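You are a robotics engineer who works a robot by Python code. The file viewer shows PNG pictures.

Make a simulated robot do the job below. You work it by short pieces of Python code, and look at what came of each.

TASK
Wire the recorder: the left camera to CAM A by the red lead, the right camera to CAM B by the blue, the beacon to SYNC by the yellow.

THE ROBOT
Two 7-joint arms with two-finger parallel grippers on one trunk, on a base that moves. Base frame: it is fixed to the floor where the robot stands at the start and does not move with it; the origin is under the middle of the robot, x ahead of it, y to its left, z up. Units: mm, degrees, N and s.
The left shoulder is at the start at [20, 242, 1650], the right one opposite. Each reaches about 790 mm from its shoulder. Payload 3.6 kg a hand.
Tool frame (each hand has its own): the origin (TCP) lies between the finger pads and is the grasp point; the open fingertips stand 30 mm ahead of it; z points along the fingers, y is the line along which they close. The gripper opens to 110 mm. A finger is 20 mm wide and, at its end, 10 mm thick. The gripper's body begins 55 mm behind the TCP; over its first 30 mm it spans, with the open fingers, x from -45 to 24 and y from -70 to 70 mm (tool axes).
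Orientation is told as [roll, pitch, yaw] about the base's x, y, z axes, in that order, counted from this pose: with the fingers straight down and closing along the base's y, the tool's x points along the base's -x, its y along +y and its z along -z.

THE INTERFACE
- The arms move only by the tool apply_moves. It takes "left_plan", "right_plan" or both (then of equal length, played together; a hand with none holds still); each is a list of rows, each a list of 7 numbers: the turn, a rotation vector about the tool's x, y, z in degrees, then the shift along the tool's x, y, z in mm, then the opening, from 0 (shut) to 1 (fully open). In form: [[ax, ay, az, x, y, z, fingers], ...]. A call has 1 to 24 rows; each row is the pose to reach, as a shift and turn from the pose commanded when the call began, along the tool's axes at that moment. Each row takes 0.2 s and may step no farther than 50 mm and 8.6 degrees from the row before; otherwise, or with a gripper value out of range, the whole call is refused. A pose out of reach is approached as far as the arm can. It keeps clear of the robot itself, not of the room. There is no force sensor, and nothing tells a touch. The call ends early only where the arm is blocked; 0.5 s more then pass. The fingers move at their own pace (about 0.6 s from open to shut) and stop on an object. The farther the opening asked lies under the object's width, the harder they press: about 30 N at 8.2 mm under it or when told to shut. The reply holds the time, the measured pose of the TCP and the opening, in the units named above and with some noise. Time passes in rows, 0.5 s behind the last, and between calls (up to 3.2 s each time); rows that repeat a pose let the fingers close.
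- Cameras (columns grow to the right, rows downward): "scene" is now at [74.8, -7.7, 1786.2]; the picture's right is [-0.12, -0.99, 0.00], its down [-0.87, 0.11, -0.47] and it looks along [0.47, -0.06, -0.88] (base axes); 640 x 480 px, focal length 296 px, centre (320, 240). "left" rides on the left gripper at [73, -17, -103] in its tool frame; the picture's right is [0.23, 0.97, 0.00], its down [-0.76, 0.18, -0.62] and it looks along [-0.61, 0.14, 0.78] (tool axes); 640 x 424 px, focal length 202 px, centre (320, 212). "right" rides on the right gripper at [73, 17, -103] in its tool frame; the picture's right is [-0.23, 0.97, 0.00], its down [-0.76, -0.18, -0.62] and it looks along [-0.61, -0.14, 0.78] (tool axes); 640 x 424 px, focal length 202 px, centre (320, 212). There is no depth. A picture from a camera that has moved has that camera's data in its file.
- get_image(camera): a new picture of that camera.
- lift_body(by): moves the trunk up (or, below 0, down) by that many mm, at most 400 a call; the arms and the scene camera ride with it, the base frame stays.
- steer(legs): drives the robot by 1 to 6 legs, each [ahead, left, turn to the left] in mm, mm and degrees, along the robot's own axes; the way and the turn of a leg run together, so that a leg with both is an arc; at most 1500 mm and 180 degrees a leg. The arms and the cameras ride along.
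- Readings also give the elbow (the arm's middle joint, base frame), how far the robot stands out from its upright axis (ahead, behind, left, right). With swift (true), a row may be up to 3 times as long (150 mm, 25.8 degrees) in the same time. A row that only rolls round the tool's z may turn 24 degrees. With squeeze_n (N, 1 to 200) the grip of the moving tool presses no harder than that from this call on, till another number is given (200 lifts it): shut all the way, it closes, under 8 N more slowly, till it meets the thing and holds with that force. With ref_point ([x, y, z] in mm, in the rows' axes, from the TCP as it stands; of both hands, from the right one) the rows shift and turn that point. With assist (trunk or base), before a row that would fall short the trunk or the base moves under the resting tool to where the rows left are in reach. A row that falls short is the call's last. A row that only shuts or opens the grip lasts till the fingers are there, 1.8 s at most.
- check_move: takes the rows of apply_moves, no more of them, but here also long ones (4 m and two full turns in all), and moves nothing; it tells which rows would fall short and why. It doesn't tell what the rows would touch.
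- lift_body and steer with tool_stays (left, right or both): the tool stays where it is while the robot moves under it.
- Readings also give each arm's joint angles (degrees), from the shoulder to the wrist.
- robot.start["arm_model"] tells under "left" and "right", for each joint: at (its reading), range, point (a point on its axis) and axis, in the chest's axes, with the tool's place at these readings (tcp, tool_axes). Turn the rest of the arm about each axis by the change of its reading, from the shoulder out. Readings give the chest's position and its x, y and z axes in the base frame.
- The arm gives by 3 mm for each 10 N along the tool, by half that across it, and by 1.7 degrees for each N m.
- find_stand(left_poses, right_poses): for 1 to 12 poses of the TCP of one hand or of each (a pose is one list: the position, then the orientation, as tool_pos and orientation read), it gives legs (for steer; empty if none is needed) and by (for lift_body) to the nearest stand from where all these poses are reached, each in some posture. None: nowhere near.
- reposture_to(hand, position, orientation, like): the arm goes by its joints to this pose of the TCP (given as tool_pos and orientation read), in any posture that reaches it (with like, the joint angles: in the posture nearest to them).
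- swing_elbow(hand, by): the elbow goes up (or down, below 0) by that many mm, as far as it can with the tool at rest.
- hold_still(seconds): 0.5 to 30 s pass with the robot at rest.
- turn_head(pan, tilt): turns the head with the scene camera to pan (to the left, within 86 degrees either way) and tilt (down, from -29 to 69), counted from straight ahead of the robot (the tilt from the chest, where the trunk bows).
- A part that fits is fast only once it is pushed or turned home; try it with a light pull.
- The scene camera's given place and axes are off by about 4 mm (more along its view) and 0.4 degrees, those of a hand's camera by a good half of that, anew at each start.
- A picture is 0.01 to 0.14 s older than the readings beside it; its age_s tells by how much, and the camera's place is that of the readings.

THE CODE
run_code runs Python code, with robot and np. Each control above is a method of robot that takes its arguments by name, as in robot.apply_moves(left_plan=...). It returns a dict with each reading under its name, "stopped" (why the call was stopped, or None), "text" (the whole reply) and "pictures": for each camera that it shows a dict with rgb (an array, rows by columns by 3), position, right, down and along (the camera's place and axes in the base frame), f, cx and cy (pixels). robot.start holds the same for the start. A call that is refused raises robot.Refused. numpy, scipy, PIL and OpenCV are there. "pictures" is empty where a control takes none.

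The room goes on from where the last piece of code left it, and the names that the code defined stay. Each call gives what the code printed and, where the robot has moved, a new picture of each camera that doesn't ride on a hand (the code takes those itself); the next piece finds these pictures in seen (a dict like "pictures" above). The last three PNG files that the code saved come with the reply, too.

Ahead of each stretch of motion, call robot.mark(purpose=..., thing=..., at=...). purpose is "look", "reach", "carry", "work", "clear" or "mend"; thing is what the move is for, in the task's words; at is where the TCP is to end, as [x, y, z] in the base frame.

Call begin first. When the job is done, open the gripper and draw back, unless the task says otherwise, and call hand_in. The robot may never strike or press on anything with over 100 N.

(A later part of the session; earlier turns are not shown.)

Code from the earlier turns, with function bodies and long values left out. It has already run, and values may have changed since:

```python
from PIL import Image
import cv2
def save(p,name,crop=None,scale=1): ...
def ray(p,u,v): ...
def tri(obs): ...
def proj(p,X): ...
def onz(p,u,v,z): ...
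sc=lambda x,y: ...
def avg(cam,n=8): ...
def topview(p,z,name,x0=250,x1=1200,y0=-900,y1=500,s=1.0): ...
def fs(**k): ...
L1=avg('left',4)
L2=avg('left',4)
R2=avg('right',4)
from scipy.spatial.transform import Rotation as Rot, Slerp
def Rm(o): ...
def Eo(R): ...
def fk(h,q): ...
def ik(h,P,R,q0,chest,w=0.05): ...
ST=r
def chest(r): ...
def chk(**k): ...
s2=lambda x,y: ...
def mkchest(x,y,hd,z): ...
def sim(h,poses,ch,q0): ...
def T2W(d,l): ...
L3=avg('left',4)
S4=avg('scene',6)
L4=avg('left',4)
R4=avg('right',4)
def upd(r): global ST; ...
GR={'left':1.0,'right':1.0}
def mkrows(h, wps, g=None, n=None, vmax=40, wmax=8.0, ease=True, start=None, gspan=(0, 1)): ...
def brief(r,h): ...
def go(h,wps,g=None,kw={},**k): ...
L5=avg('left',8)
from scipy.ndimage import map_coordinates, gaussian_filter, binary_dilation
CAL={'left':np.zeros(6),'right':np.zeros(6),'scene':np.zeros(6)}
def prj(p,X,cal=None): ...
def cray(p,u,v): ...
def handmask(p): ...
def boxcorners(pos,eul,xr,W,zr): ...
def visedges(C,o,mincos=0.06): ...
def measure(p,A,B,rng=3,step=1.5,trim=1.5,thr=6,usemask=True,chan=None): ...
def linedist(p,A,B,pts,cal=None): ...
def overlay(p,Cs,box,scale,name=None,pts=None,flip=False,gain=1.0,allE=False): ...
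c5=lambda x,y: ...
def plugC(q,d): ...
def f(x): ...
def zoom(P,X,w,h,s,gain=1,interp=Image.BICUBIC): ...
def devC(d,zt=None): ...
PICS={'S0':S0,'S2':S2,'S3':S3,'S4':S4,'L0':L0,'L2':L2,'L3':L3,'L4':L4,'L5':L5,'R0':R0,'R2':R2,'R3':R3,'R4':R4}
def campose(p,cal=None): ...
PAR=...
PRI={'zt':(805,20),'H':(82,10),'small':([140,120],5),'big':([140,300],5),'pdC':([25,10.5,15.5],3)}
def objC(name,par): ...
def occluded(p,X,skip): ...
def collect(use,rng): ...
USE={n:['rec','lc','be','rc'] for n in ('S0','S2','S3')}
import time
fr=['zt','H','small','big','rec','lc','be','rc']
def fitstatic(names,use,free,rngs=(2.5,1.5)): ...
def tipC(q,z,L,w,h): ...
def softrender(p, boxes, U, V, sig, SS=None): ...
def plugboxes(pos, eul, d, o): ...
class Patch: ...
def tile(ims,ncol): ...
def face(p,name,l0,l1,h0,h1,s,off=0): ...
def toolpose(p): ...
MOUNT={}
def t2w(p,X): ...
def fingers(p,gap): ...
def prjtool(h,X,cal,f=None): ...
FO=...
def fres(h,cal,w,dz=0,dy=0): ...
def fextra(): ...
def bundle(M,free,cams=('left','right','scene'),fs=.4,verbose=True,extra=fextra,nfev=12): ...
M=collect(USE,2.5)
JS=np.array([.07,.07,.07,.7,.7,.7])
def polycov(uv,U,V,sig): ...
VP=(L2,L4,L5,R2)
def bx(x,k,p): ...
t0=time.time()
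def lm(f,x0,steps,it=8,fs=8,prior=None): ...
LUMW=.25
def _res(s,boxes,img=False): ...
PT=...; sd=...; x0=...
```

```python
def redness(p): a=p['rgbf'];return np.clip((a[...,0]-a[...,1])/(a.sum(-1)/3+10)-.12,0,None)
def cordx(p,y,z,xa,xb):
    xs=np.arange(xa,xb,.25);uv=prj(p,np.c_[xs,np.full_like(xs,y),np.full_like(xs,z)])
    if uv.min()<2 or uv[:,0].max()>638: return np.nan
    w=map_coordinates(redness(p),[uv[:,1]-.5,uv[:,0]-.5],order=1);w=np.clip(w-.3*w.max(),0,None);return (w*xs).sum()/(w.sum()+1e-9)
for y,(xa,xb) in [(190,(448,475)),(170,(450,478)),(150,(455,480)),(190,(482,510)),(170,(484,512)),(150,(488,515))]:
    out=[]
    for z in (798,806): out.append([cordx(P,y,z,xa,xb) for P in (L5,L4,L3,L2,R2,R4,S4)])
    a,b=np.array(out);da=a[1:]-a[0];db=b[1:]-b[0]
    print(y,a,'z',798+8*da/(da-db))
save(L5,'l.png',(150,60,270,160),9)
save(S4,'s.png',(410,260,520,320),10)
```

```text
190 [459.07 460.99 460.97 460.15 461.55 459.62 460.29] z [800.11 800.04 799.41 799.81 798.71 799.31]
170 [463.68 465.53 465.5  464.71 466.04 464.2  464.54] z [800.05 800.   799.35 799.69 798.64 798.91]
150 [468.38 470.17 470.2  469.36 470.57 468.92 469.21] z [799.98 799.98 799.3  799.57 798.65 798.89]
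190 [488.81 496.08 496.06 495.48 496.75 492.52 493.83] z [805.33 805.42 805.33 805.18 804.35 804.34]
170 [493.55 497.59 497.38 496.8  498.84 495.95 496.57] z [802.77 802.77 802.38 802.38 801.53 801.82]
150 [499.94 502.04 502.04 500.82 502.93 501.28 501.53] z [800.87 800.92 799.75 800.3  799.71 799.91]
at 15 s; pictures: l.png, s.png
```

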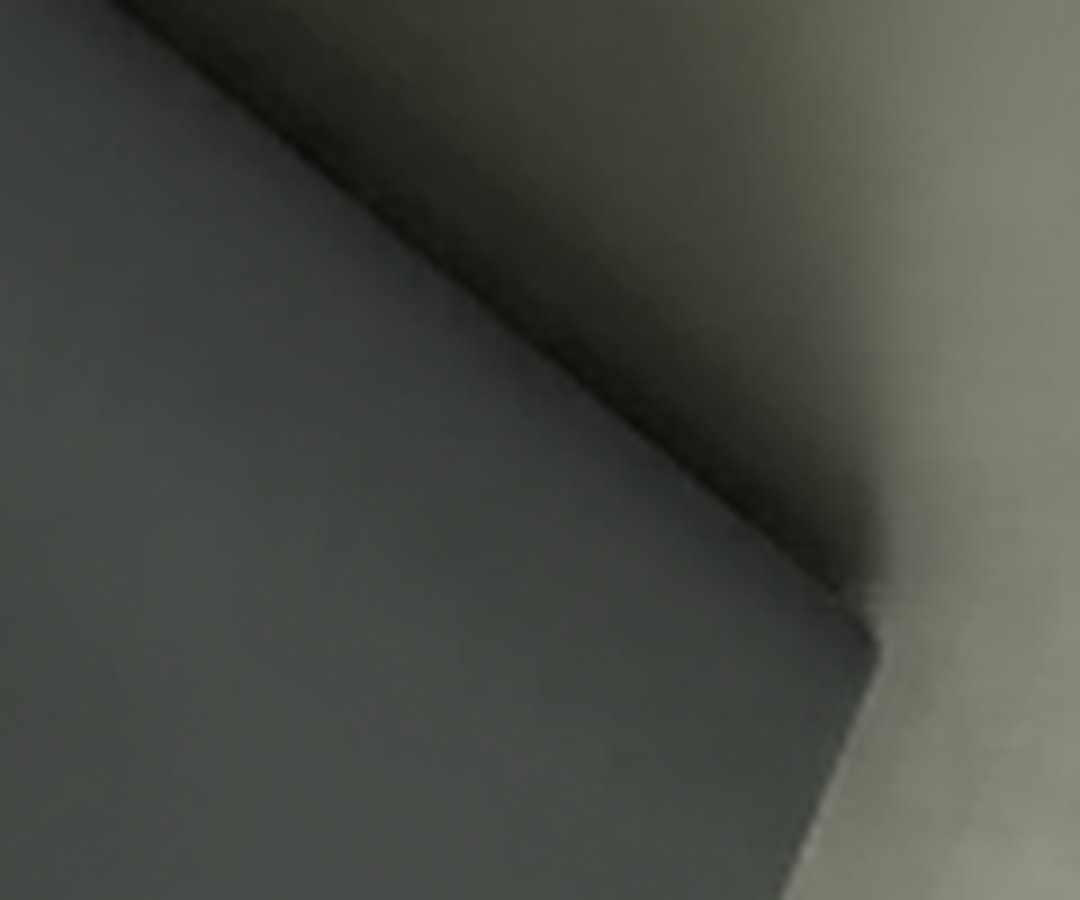

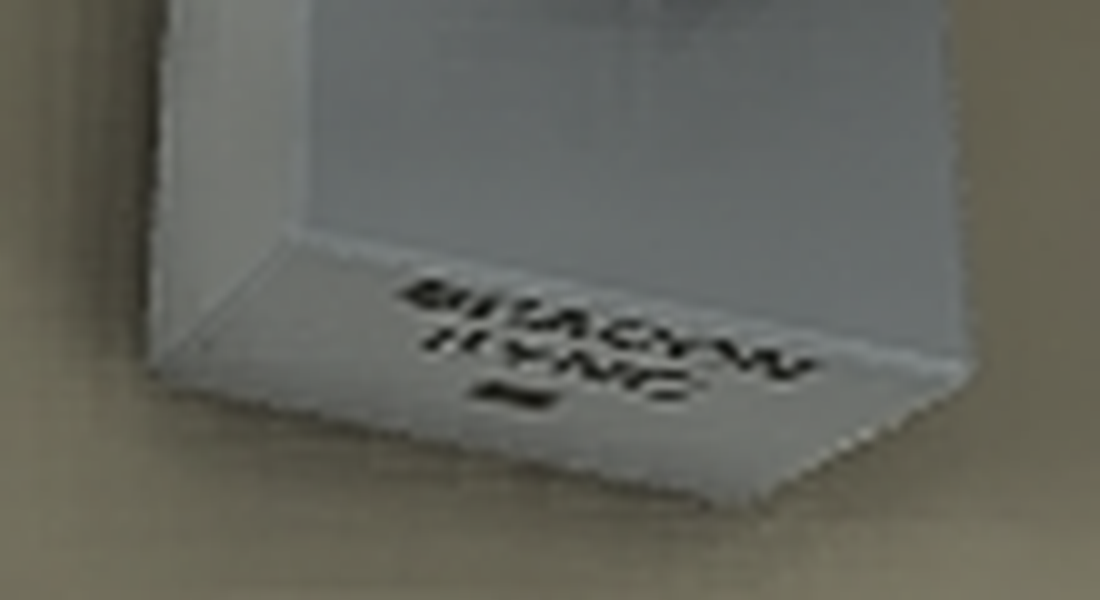

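```python
ZTAB=798.7
def truetool(p):
    h=p['cam'];o,R=campose(p);m,Rm_=MOUNT[h];c=CAL[h]
    mo=m+Rm_@c[3:];mR=Rm_@cv2.Rodrigues(np.radians(c[:3]))[0]
    Rt=R@mR.T;return o-Rt@mo,Rt
def t2w(p,X): P,R=truetool(p);return np.asarray(X,float)@R.T+P
NP=[0]
def shot(h,objs=(),n=8,rngs=(4,2.5,2),keep=True):
    p=avg(h,n);p['cam']=h;NP[0]+=1;name=h[0].upper()+'p%d'%NP[0];p['name']=name;PICS[name]=p;p['jit']=np.zeros(6);p['t']=ST['t']
    if objs: locate(p,objs,rngs)
    if h!='scene':
        P,R=truetool(p);print(name,'tool',P,Eo(R),'jit',p['jit'],'cmd',CMD[h][0],Eo(CMD[h][1]))
    return p
def locate(p,objs,rngs=(4,2.5,2)):
    name=p['name']
    for rng in rngs:
        M=collect({name:objs},rng)
        if not M: return
        bundle(M,[],cams=(),fs=max(.4,rng/4),verbose=False,extra=None)
    USE[name]=list(objs);p['M']=M
L5['name']='L5'
CMD={'left':truetool(L5),'right':truetool(R4)}
print(CMD['left'][0],Eo(CMD['left'][1]),CMD['right'][0],Eo(CMD['right'][1]))
EST=dict(CMD)
def rowpose(base,row):
    P,R=base;return P+R@np.array(row[3:6]),R@Rot.from_rotvec(row[:3],degrees=True).as_matrix()
def go(h,wps,g=None,kw={},base=None,check=True,rows=None,**k):
    base=EST[h] if base is None else base
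    if rows is None: rows=mkrows(h,wps,g,start=base,**k)
    if check:
        t=robot.check_move(**{h+'_plan':rows})['text']
        if 'every row is in reach' not in t: raise RuntimeError(t)
    r=robot.apply_moves(**{h+'_plan':rows},**kw)
    GR[h]=rows[-1][6];upd(r);brief(r,h)
    CMD[h]=rowpose(CMD[h],rows[-1]);EST[h]=rowpose(base,rows[-1]);return r
def axes(yaw): a=np.radians(yaw);return np.array([np.cos(a),np.sin(a),0]),np.array([-np.sin(a),np.cos(a),0])
def tcp_at(front,yaw,back,lat,hgt,tilt=20):
    # TCP such that the fingertips' lowest corner is 'back' behind the plug's front face, hgt above the table
    a,l=axes(yaw);R=Rm([0,-tilt,yaw])
    return np.r_[front[:2],ZTAB+hgt]-a*back+l*lat-R@np.array([9.5,0,30])
pf=np.array([450.7,262.1]);py=107.3
A=tcp_at(pf,py,17,6,13);print(A)
W=[(A+[3,-2,25],[0,-20,py]),(A,[0,-20,py])]
chk(left_plan=mkrows('left',W,28/110,start=EST['left']))
W+=[(tcp_at(pf,py,17,29,14),[0,-20,py]),(tcp_at(pf,py,20,14,1.5),[0,-20,py])]
chk(left_plan=mkrows('left',W,28/110,start=EST['left']))
```

```text
[509.65 231.72 893.99] [  0.14 -20.14 107.28] [ 530.6  -198.   1006.16] [-0.1   0.03 20.23]
[450.42 242.81 843.14]
every row is in reach
every row is in reach
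at 15 s; pictures: scene
```

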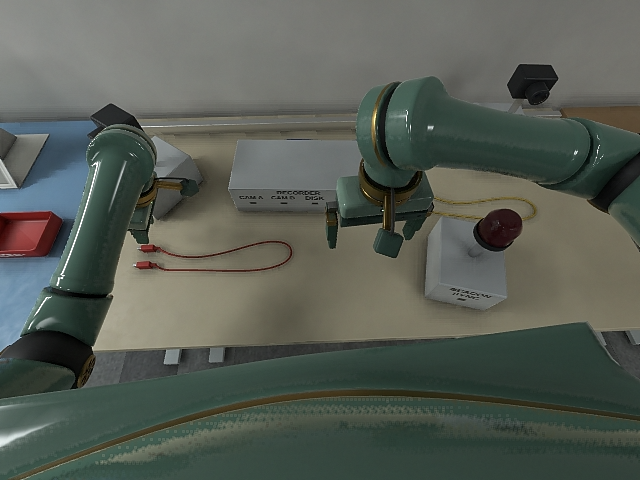

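```python
robot.mark(purpose='reach',thing='red lead, first plug',at=[float(v) for v in A])
r=go('left',[(A+[3,-2,22],[0,-20,py]),(A,[0,-20,py])],g=28/110,vmax=25)
L6=shot('left',['lc'])
save(L6,'l.png',None,2)
dC=np.array([26,10.5,17,8,4.5,12,8,6.])
B=plugboxes(np.r_[pf,ZTAB+8.5],[0,0,py],dC,campose(L6)[0])+plugboxes(np.r_[488.8,273.6,ZTAB+8.5],[0,0,107],dC,campose(L6)[0])
c=prj(L6,B[1].mean(0)).astype(int)
b=(c[0]-65,c[1]-35,c[0]+45,c[1]+35)
Image.fromarray(np.vstack([overlay(L6,[],b,10,gain=1.3),overlay(L6,B+fingers(L6,28),b,10,gain=1.3)])).save('o.png')
```

```text
t 16.8 left [447.4, 241.6, 844.7] [-0.5, -19.8, 107.5] gap 27.7 q [13.4, 17.3, -11.7, 103.6, 54.5, -142.7, 152.0] elb [179.0, 147.2, 965.8] chest [210.8, -192.0, 1258.0] stopped None
Lp1 tool [450.76 242.61 844.57] [ -0.28 -20.01 107.31] jit [ 0.02  0.11  0.06 -1.87 -1.57 -0.25] cmd [450.42 242.81 843.14] [  0.  -20.  107.3]
at 17 s; pictures: scene, l.png, o.png
```

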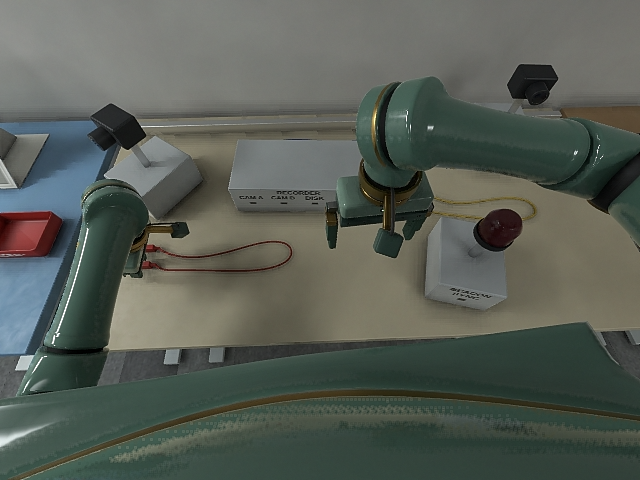

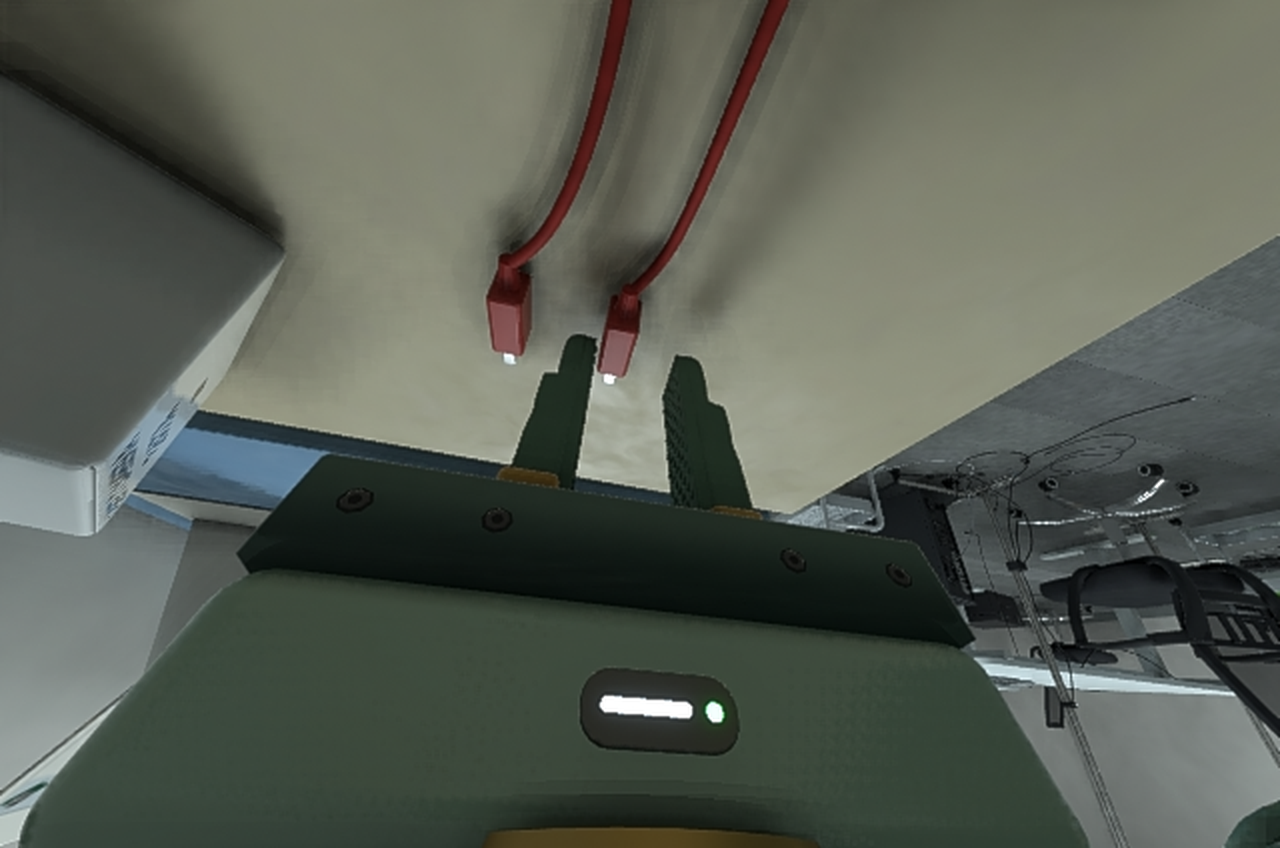

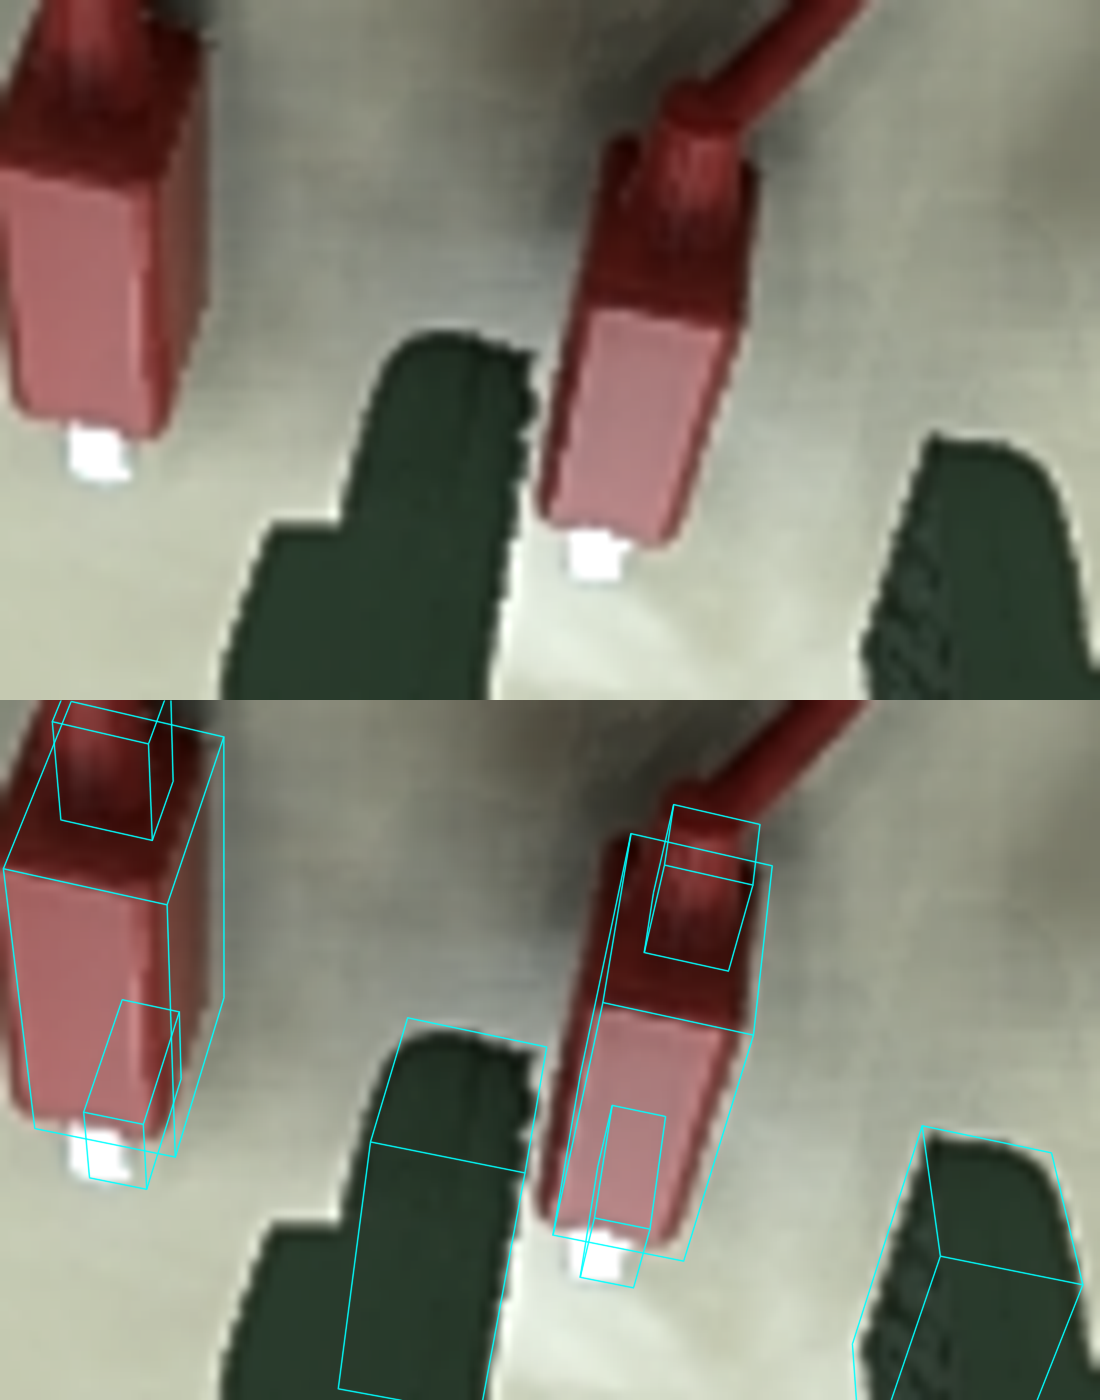

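```python
EST['left']=truetool(L6)
def rowsto(h,poses,g=None,base=None):
    P0,Ra=EST[h] if base is None else base;out=[]
    for k,(P,e) in enumerate(poses):
        gg=GR[h] if g is None else (g[k] if hasattr(g,'__len__') else g)
        out.append([float(v) for v in np.r_[Rot.from_matrix(Ra.T@Rm(e)).as_rotvec(degrees=True),Ra.T@(np.array(P)-P0),gg]])
    return out
ARC=[(-6,13),(-3.5,14.2),(-.5,15.7),(3,16.5),(7,16.5),(11,15.5),(15,13.6)]
poses=[(tcp_at(pf,py,17,y+13,z),[0,-20,py]) for y,z in ARC]
robot.mark(purpose='work',thing='red lead: tip the plug flat',at=[float(v) for v in poses[-1][0]])
r=go('left',None,rows=rowsto('left',poses))
L7=shot('left',['lc'])
save(L7,'l.png',None,2)
overlay(L7,[],(230,110,370,215),9,'o.png',gain=1.3);
```

```text
t 18.5 left [426.2, 235.3, 843.3] [0.0, -20.0, 107.2] gap 27.7 q [9.1, 14.7, -8.5, 107.6, 51.9, -144.1, 149.8] elb [167.0, 133.3, 955.5] chest [210.7, -192.1, 1258.4] stopped None
Lp2 tool [425.62 235.67 843.71] [  0.14 -20.   107.17] jit [-0.01  0.02 -0.03 -0.01  0.78  0.31] cmd [429.09 236.44 842.41] [  0.28 -19.99 107.29]
at 19 s; pictures: scene, l.png, o.png
```

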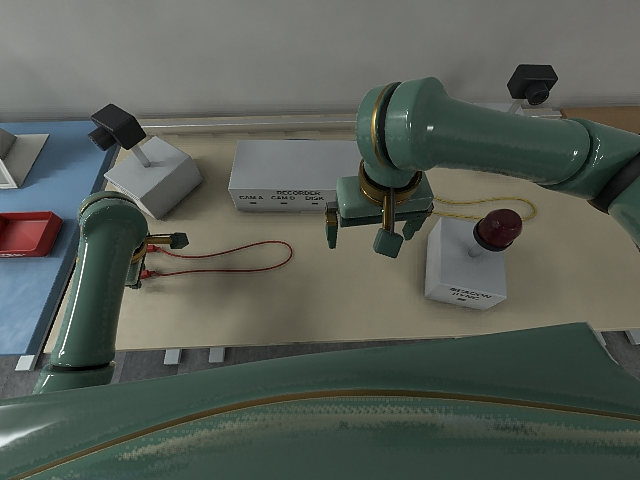

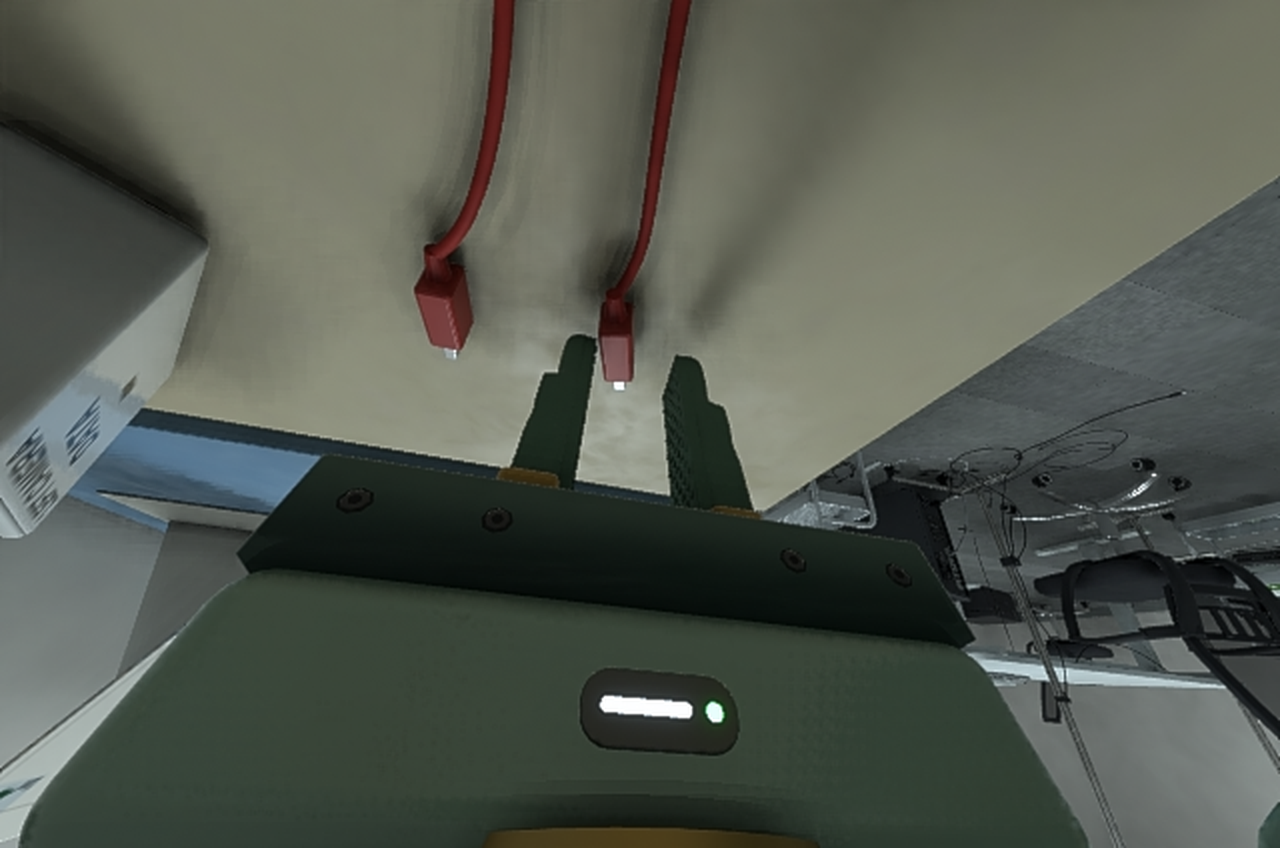

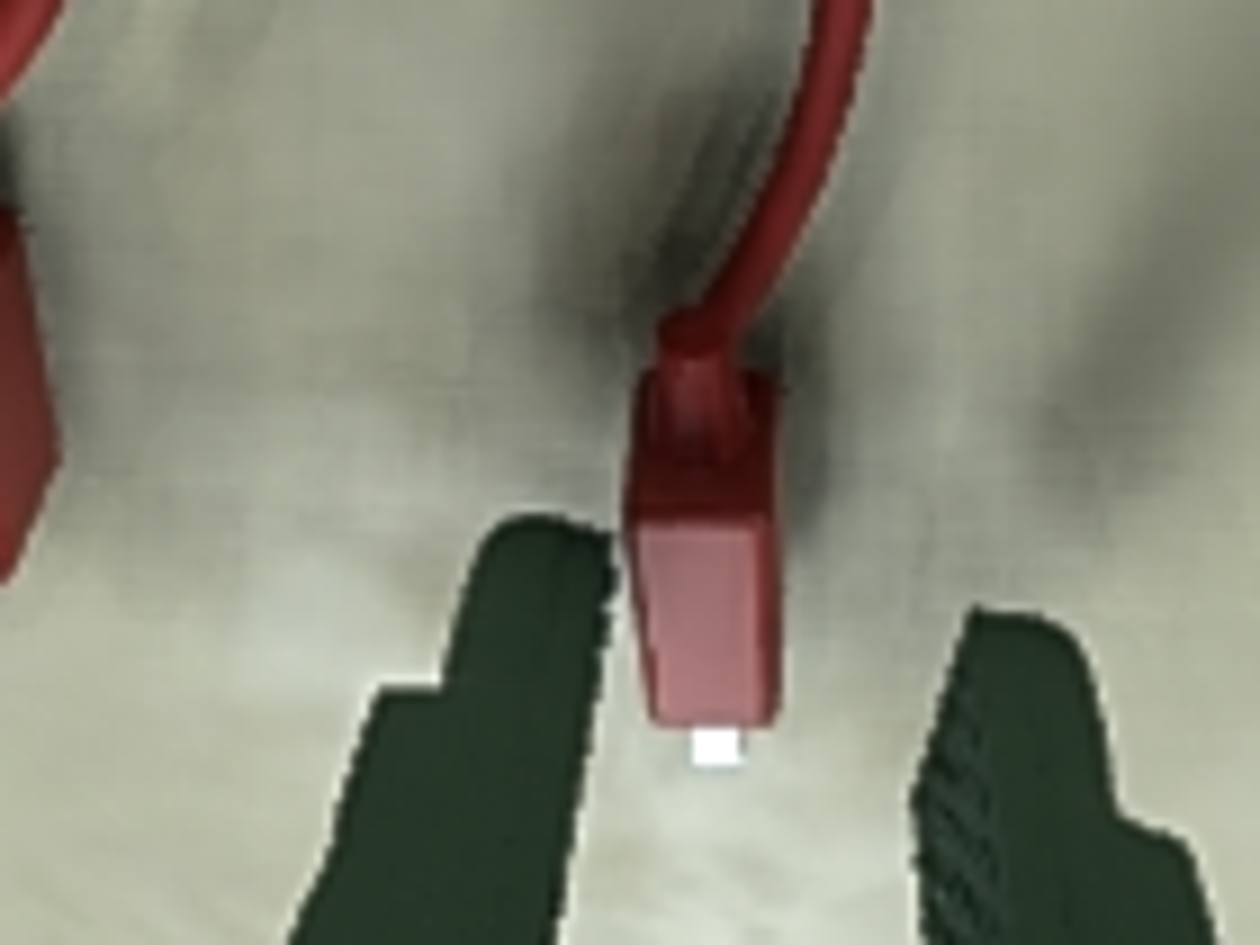

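```python
def fitplug(p,pos,eul,d,free=(0,1,5),it=8,reps=2,sig=None,show=None,fitd=()):
    q=np.r_[pos,eul].astype(float);d=np.array(d,float);free=list(free);fitd=list(fitd);o=campose(p)[0]
    def B(x):
        qq=q.copy();qq[free]=x[:len(free)];dd=d.copy();dd[fitd]=x[len(free):];return plugboxes(qq[:3],qq[3:],dd,o)
    x=np.r_[q[free],d[fitd]];x00=x.copy()
    for rep in range(reps):
        pt=Patch(p,B(x),SS=2,margin=4 if rep==0 else 3)
        x,rr,sd=lm(lambda x:pt.res(B(x)),x,[.05 if i<3 else .2 for i in free]+[.05]*len(fitd),it=it,fs=5,prior=(lambda x:(x-x00)/sig) if sig is not None else None)
    q[free]=x[:len(free)];d[fitd]=x[len(free):]
    print('plug',q,'sd',sd,'rms %.2f'%rr.std(),d if fitd else '')
    if show is not None: show.append(overlay(p,B(x),pt.box,9,gain=1.3))
    return q,d
sh=[]
for P in (L5,L6,L7): fitplug(P,[488.8,273.6,ZTAB+8.5],[0,0,107],dC,show=sh)
for P in (L5,L6): fitplug(P,[450.7,262.1,ZTAB+8.5],[0,0,107],dC,show=sh)
o,d=cray(L7,230+712/9,110+725/9);X=o+d*(ZTAB+17-o[2])/d[2];print(X)
q1,_=fitplug(L7,[X[0],X[1],ZTAB+8.5],[0,0,119],dC,show=sh)
Image.fromarray(tile(sh,3)).save('o.png')
for P in (L5,L6,L7):
    j=P['jit'].copy();P['jit']=np.zeros(6);print('given',truetool(P)[0]);P['jit']=j
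Image.fromarray(np.vstack([overlay(P,[objC('lc',PAR)],(0,20,160,290),4,gain=1.8,pts=np.vstack([m[6] for m in P['M']])).transpose(1,0,2) for P in (L6,L7)])).save('f.png')
```

```text
plug [489.36 272.73 807.2    0.     0.   106.6 ] sd [0.13 0.13 0.38] rms 3.57 
plug [490.42 273.3  807.2    0.     0.   106.46] sd [0.08 0.1  0.24] rms 4.01 
plug [485.7  274.54 807.2    0.     0.   106.73] sd [0.08 0.09 0.26] rms 4.12 
plug [451.64 261.25 807.2    0.     0.   106.87] sd [0.11 0.12 0.38] rms 3.39 
plug [452.08 262.26 807.2    0.     0.   106.32] sd [0.1  0.11 0.3 ] rms 3.79 
[423.34 254.96 815.7 ]
plug [423.1  256.03 807.2    0.     0.   120.44] sd [0.09 0.11 0.3 ] rms 3.25 
given [509.11 232.07 894.19]
given [448.74 242.69 845.67]
given [426.02 235.1  843.19]
at 19 s; pictures: o.png, f.png
```

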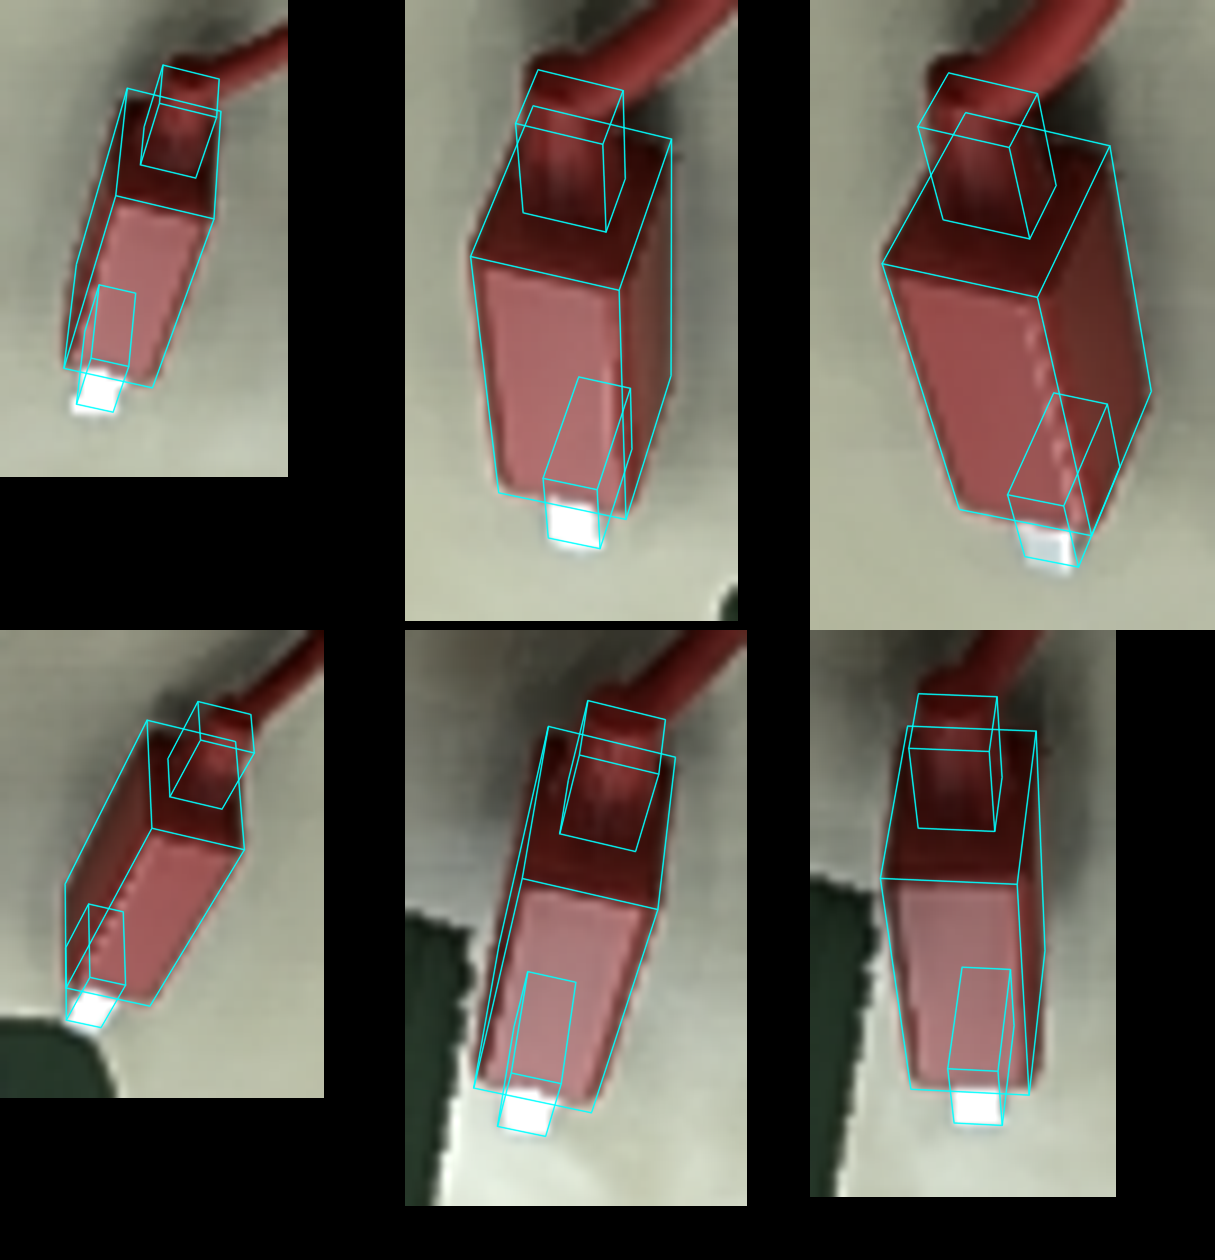

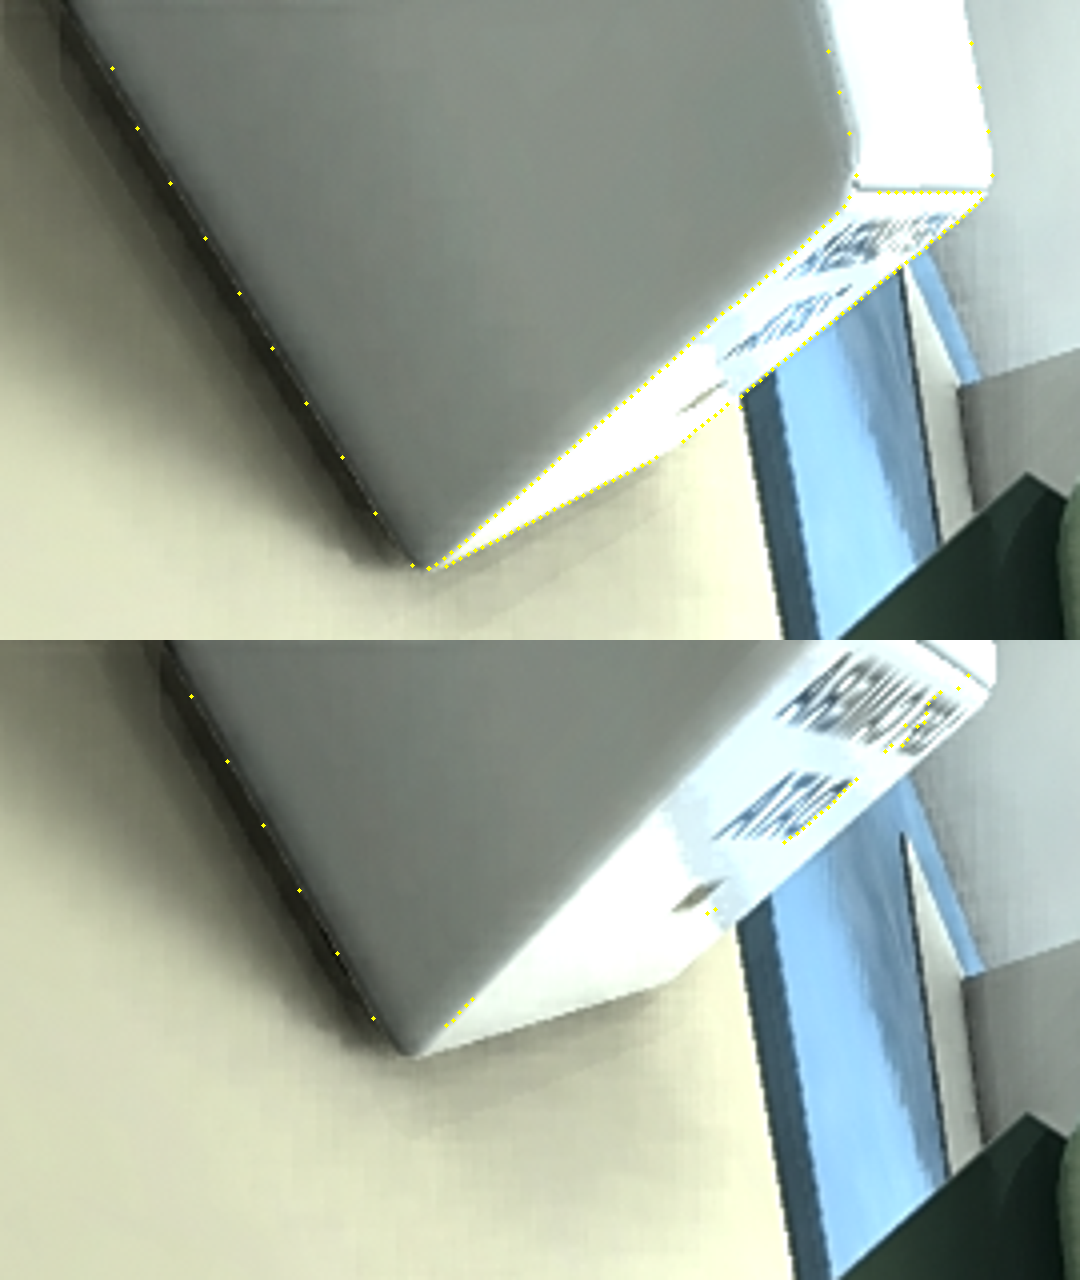

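```python
def settool(p,P,R):
    m,Rm_=MOUNT[p['cam']]
    p.setdefault('given',(p['position'].copy(),campose(p) and p['Rg'].copy()))
    p['position']=P+R@m;p['Rg']=R@Rm_;p['jit']=np.zeros(6)
def anchor(p,est):
    campose(p);Rg=(p['given'][1] if 'given' in p else p['Rg'])@MOUNT[p['cam']][1].T
    dR=Rot.from_matrix(est[1].T@Rg).as_rotvec()*.6
    settool(p,est[0],est[1]@Rot.from_rotvec(dR).as_matrix())
JS=np.array([.12,.12,.12,1.,1.,1.])
def shot(h,objs=(),n=8,rngs=(4,2.5,2)):
    p=avg(h,n);p['cam']=h;NP[0]+=1;name=h[0].upper()+'p%d'%NP[0];p['name']=name;PICS[name]=p;p['jit']=np.zeros(6);p['t']=ST['t']
    if h!='scene':
        g=truetool(p);anchor(p,EST[h]);p['cmd']=CMD[h]
    if objs: locate(p,objs,rngs)
    if h!='scene':
        P,R=truetool(p);print(name,'tool',P,Eo(R),'| est',EST[h][0],Eo(EST[h][1]),'| given',g[0],Eo(g[1]),'| pts',sum(len(m[6]) for m in p.get('M',[])))
    return p
anchor(L7,CMD['left']);locate(L7,['lc']);print(truetool(L7)[0],Eo(truetool(L7)[1]),sum(len(m[6]) for m in L7['M']))
sh=[]
fitplug(L7,[488.8,273.6,ZTAB+8.5],[0,0,107],dC,show=sh)
q1,_=fitplug(L7,[427,256,ZTAB+8.5],[0,0,120],dC,show=sh)
EST['left']=truetool(L7)
def Rroll(yaw,tilt,roll):
    # hand over a plug pointing along yaw; roll>0 leans the hand to the plug's left
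    a,l=axes(yaw);return Rot.from_rotvec(-a*roll,degrees=True).as_matrix()@Rm([0,-tilt,yaw])
def pinchpose(front,yaw,tilt,roll,back=16,e=11.5,t=10.5,lift=0,dy=0,side=1):
    # fingertips pinch the upright plug at height e; plug rolled about its bottom edge on 'side'
    a,l=axes(yaw);R0_=Rm([0,-tilt,yaw]);piv=np.r_[front[:2],ZTAB]+l*side*t/2
    P=np.r_[front[:2],ZTAB+e]-a*back-R0_@np.array([9.5*0,0,30])+np.array([0,0,9.5*np.sin(np.radians(tilt))])
    Q=Rot.from_rotvec(-a*roll,degrees=True).as_matrix()
    return piv+Q@(P-piv)+[0,0,lift]+l*dy,Eo(Q@R0_)
yw=116
W=[pinchpose(q1,yw,8,0,back=13)]+[pinchpose(q1,yw,8,t_,back=13,lift=2) for t_ in (10,25,40,50)]
for w in W: print(w)
chk(left_plan=mkrows('left',W,start=EST['left']))
q=np.array(ST['left_joint angles'])
for w in W: q,e,el=ik('left',w[0],Rm(w[1]),q,chest(ST));print(np.round(q),e,el)
```

```text
[430.05 234.48 843.67] [  0.26 -20.09 107.17] 148
plug [489.99 273.28 807.2    0.     0.   106.71] sd [0.08 0.09 0.26] rms 4.09 
plug [427.45 254.81 807.2    0.     0.   120.47] sd [0.09 0.11 0.3 ] rms 3.23 
(array([434.98, 239.37, 841.23]), array([ -0.,  -8., 116.]))
(array([428.27, 236.1 , 843.5 ]), array([-10.1 ,  -7.88, 117.4 ]))
(array([418.38, 231.28, 841.46]), array([-25.22,  -7.25, 119.4 ]))
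(array([409.31, 226.85, 836.65]), array([-40.28,  -6.12, 121.16]))
(array([404.01, 224.27, 832.06]), array([-50.28,  -5.13, 122.14]))
every row is in reach
[  12.   11.    1.  104.   61. -145.  152.] 0.014557544531724153 [182.87 121.15 956.24]
[   4.   16.   -2.  112.   52. -128.  147.] 0.032423204789005754 [138.19 131.1  956.84]
[  -7.   22.   -5.  120.   36. -101.  143.] 0.04614518602751888 [ 74.47 138.52 967.71]
[-17.  25.  -7. 122.  15. -74. 144.] 0.04708408761183293 [ 23.17 134.13 983.89]
[-23.  24.  -8. 121.  -3. -57. 147.] 0.036168418261454637 [ -0.34 118.18 990.57]
at 19 s; pictures: scene
```

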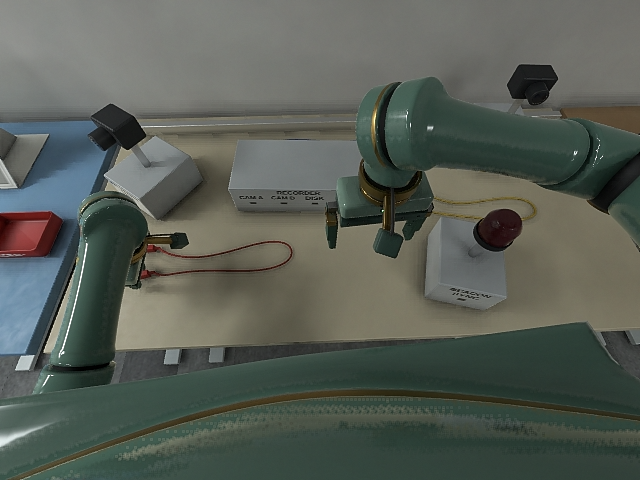

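```python
yw=110;cen=q1[:3]-13*axes(q1[5])[0];fr1=cen+13*axes(yw)[0]
P0=pinchpose(fr1,yw,5,0,back=13)
rows=mkrows('left',[P0],g=22/110,start=EST['left'],n=3,ease=False)
rows+=rowsto('left',[P0],g=6/110)
rows+=rowsto('left',[pinchpose(fr1,yw,5,t_,back=13,lift=min(2,t_/5)) for t_ in (3,10,18,26,34,42,48,50)],g=6/110)
robot.mark(purpose='mend',thing='red lead: pinch the plug and lay it flat',at=[float(v) for v in pinchpose(fr1,yw,5,50,back=13,lift=2)[0]])
r=go('left',None,rows=rows)
L8=shot('left',['lc'])
save(L8,'l.png',None,2)
overlay(L8,[],(230,90,390,215),8,'o.png',gain=1.3);
```

```text
t 21.8 left [399.7, 230.8, 832.3] [-50.4, -3.3, 113.6] gap 11.2 q [-26.3, 18.7, 2.6, 120.4, 13.1, -46.2, 119.0] elb [-9.5, 91.4, 990.8] chest [210.6, -192.1, 1258.2] stopped None
Lp3 tool [401.83 228.95 831.25] [-50.18  -3.29 113.85] | est [402.79 229.45 831.86] [-50.11  -3.21 113.83] | given [401.08 231.27 831.08] [-50.31  -3.31 113.66] | pts 251
at 22 s; pictures: scene, l.png, o.png
```

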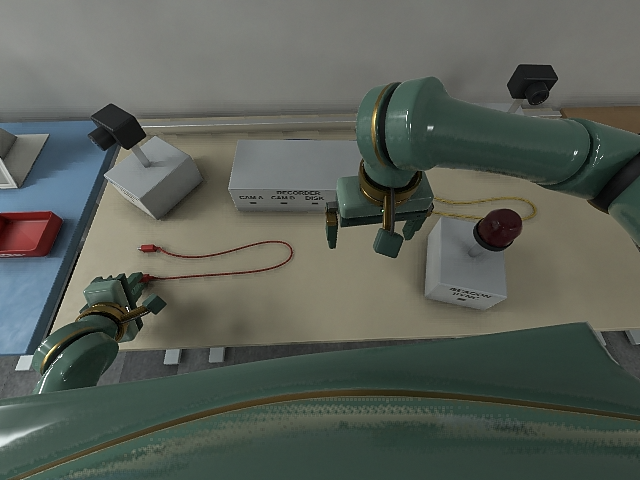

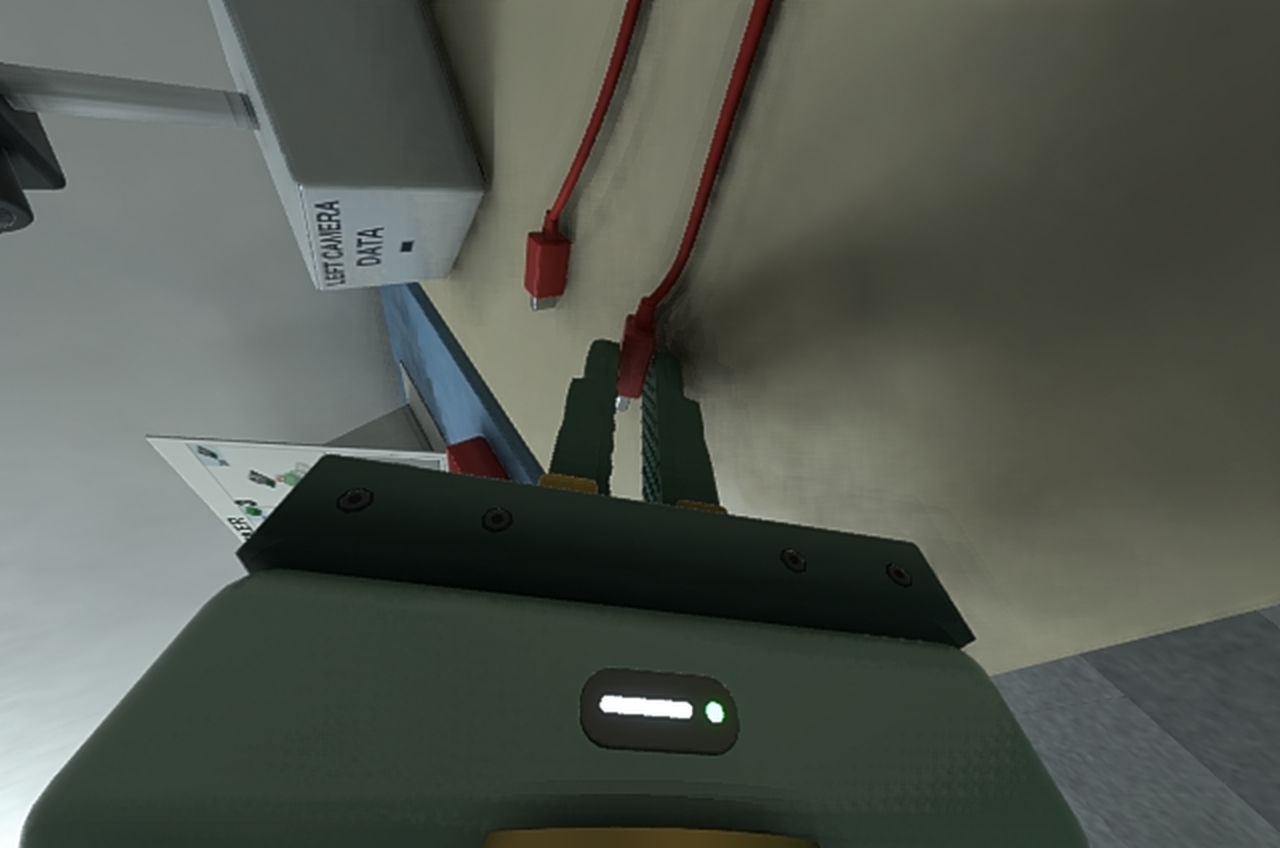

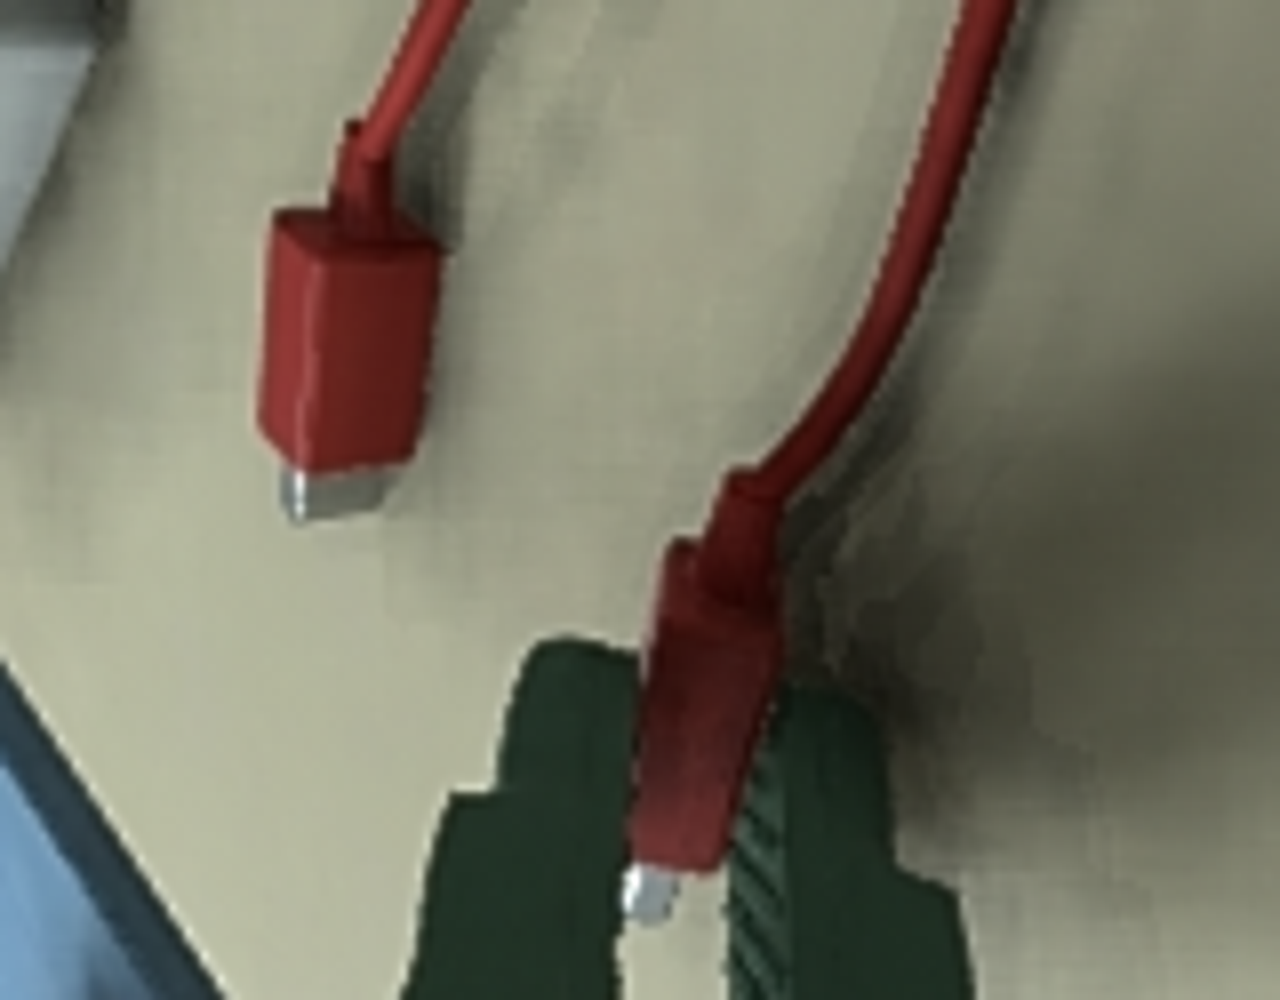

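```python
sh=[]
fitplug(L8,[489.6,273,ZTAB+8.5],[0,0,107],dC,show=sh)
a,l=axes(yw);Q=Rot.from_rotvec(-a*50,degrees=True).as_matrix();piv=np.r_[fr1[:2],ZTAB]+l*5.25
pc=piv+Q@(np.r_[fr1[:2],ZTAB+8.5]-piv)+[0,0,2]+(truetool(L8)[0]-EST['left'][0]);print(pc)
qh,_=fitplug(L8,pc,[-50,0,yw],dC,free=(0,1,2,3,4,5),sig=np.array([1,1,1,3,3,3]),show=sh)
Image.fromarray(tile(sh,3)).save('o.png')
Image.fromarray(face(L8,'lc',-62,62,-5,85,8)).save('f.png')
for F in fingers(L8,11.2): print('finger lowest',F[:,2].min()-ZTAB)
print('plug lowest',plugboxes(qh[:3],qh[3:],dC,campose(L8)[0])[1][:,2]-ZTAB)
```

```text
plug [488.16 270.54 807.2    0.     0.   107.79] sd [0.15 0.11 0.53] rms 4.75 
[420.76 252.45 809.58]
plug [421.37 250.9  809.09 -49.39  -3.84 114.99] sd [0.32 0.57 0.48 0.97 1.18 1.24] rms 3.46 
finger lowest 17.088883089257138
finger lowest 0.8322230667250778
plug lowest [ 7.11 18.15 -0.84 10.2   8.85 19.89  0.9  11.94]
at 22 s; pictures: o.png, f.png
```

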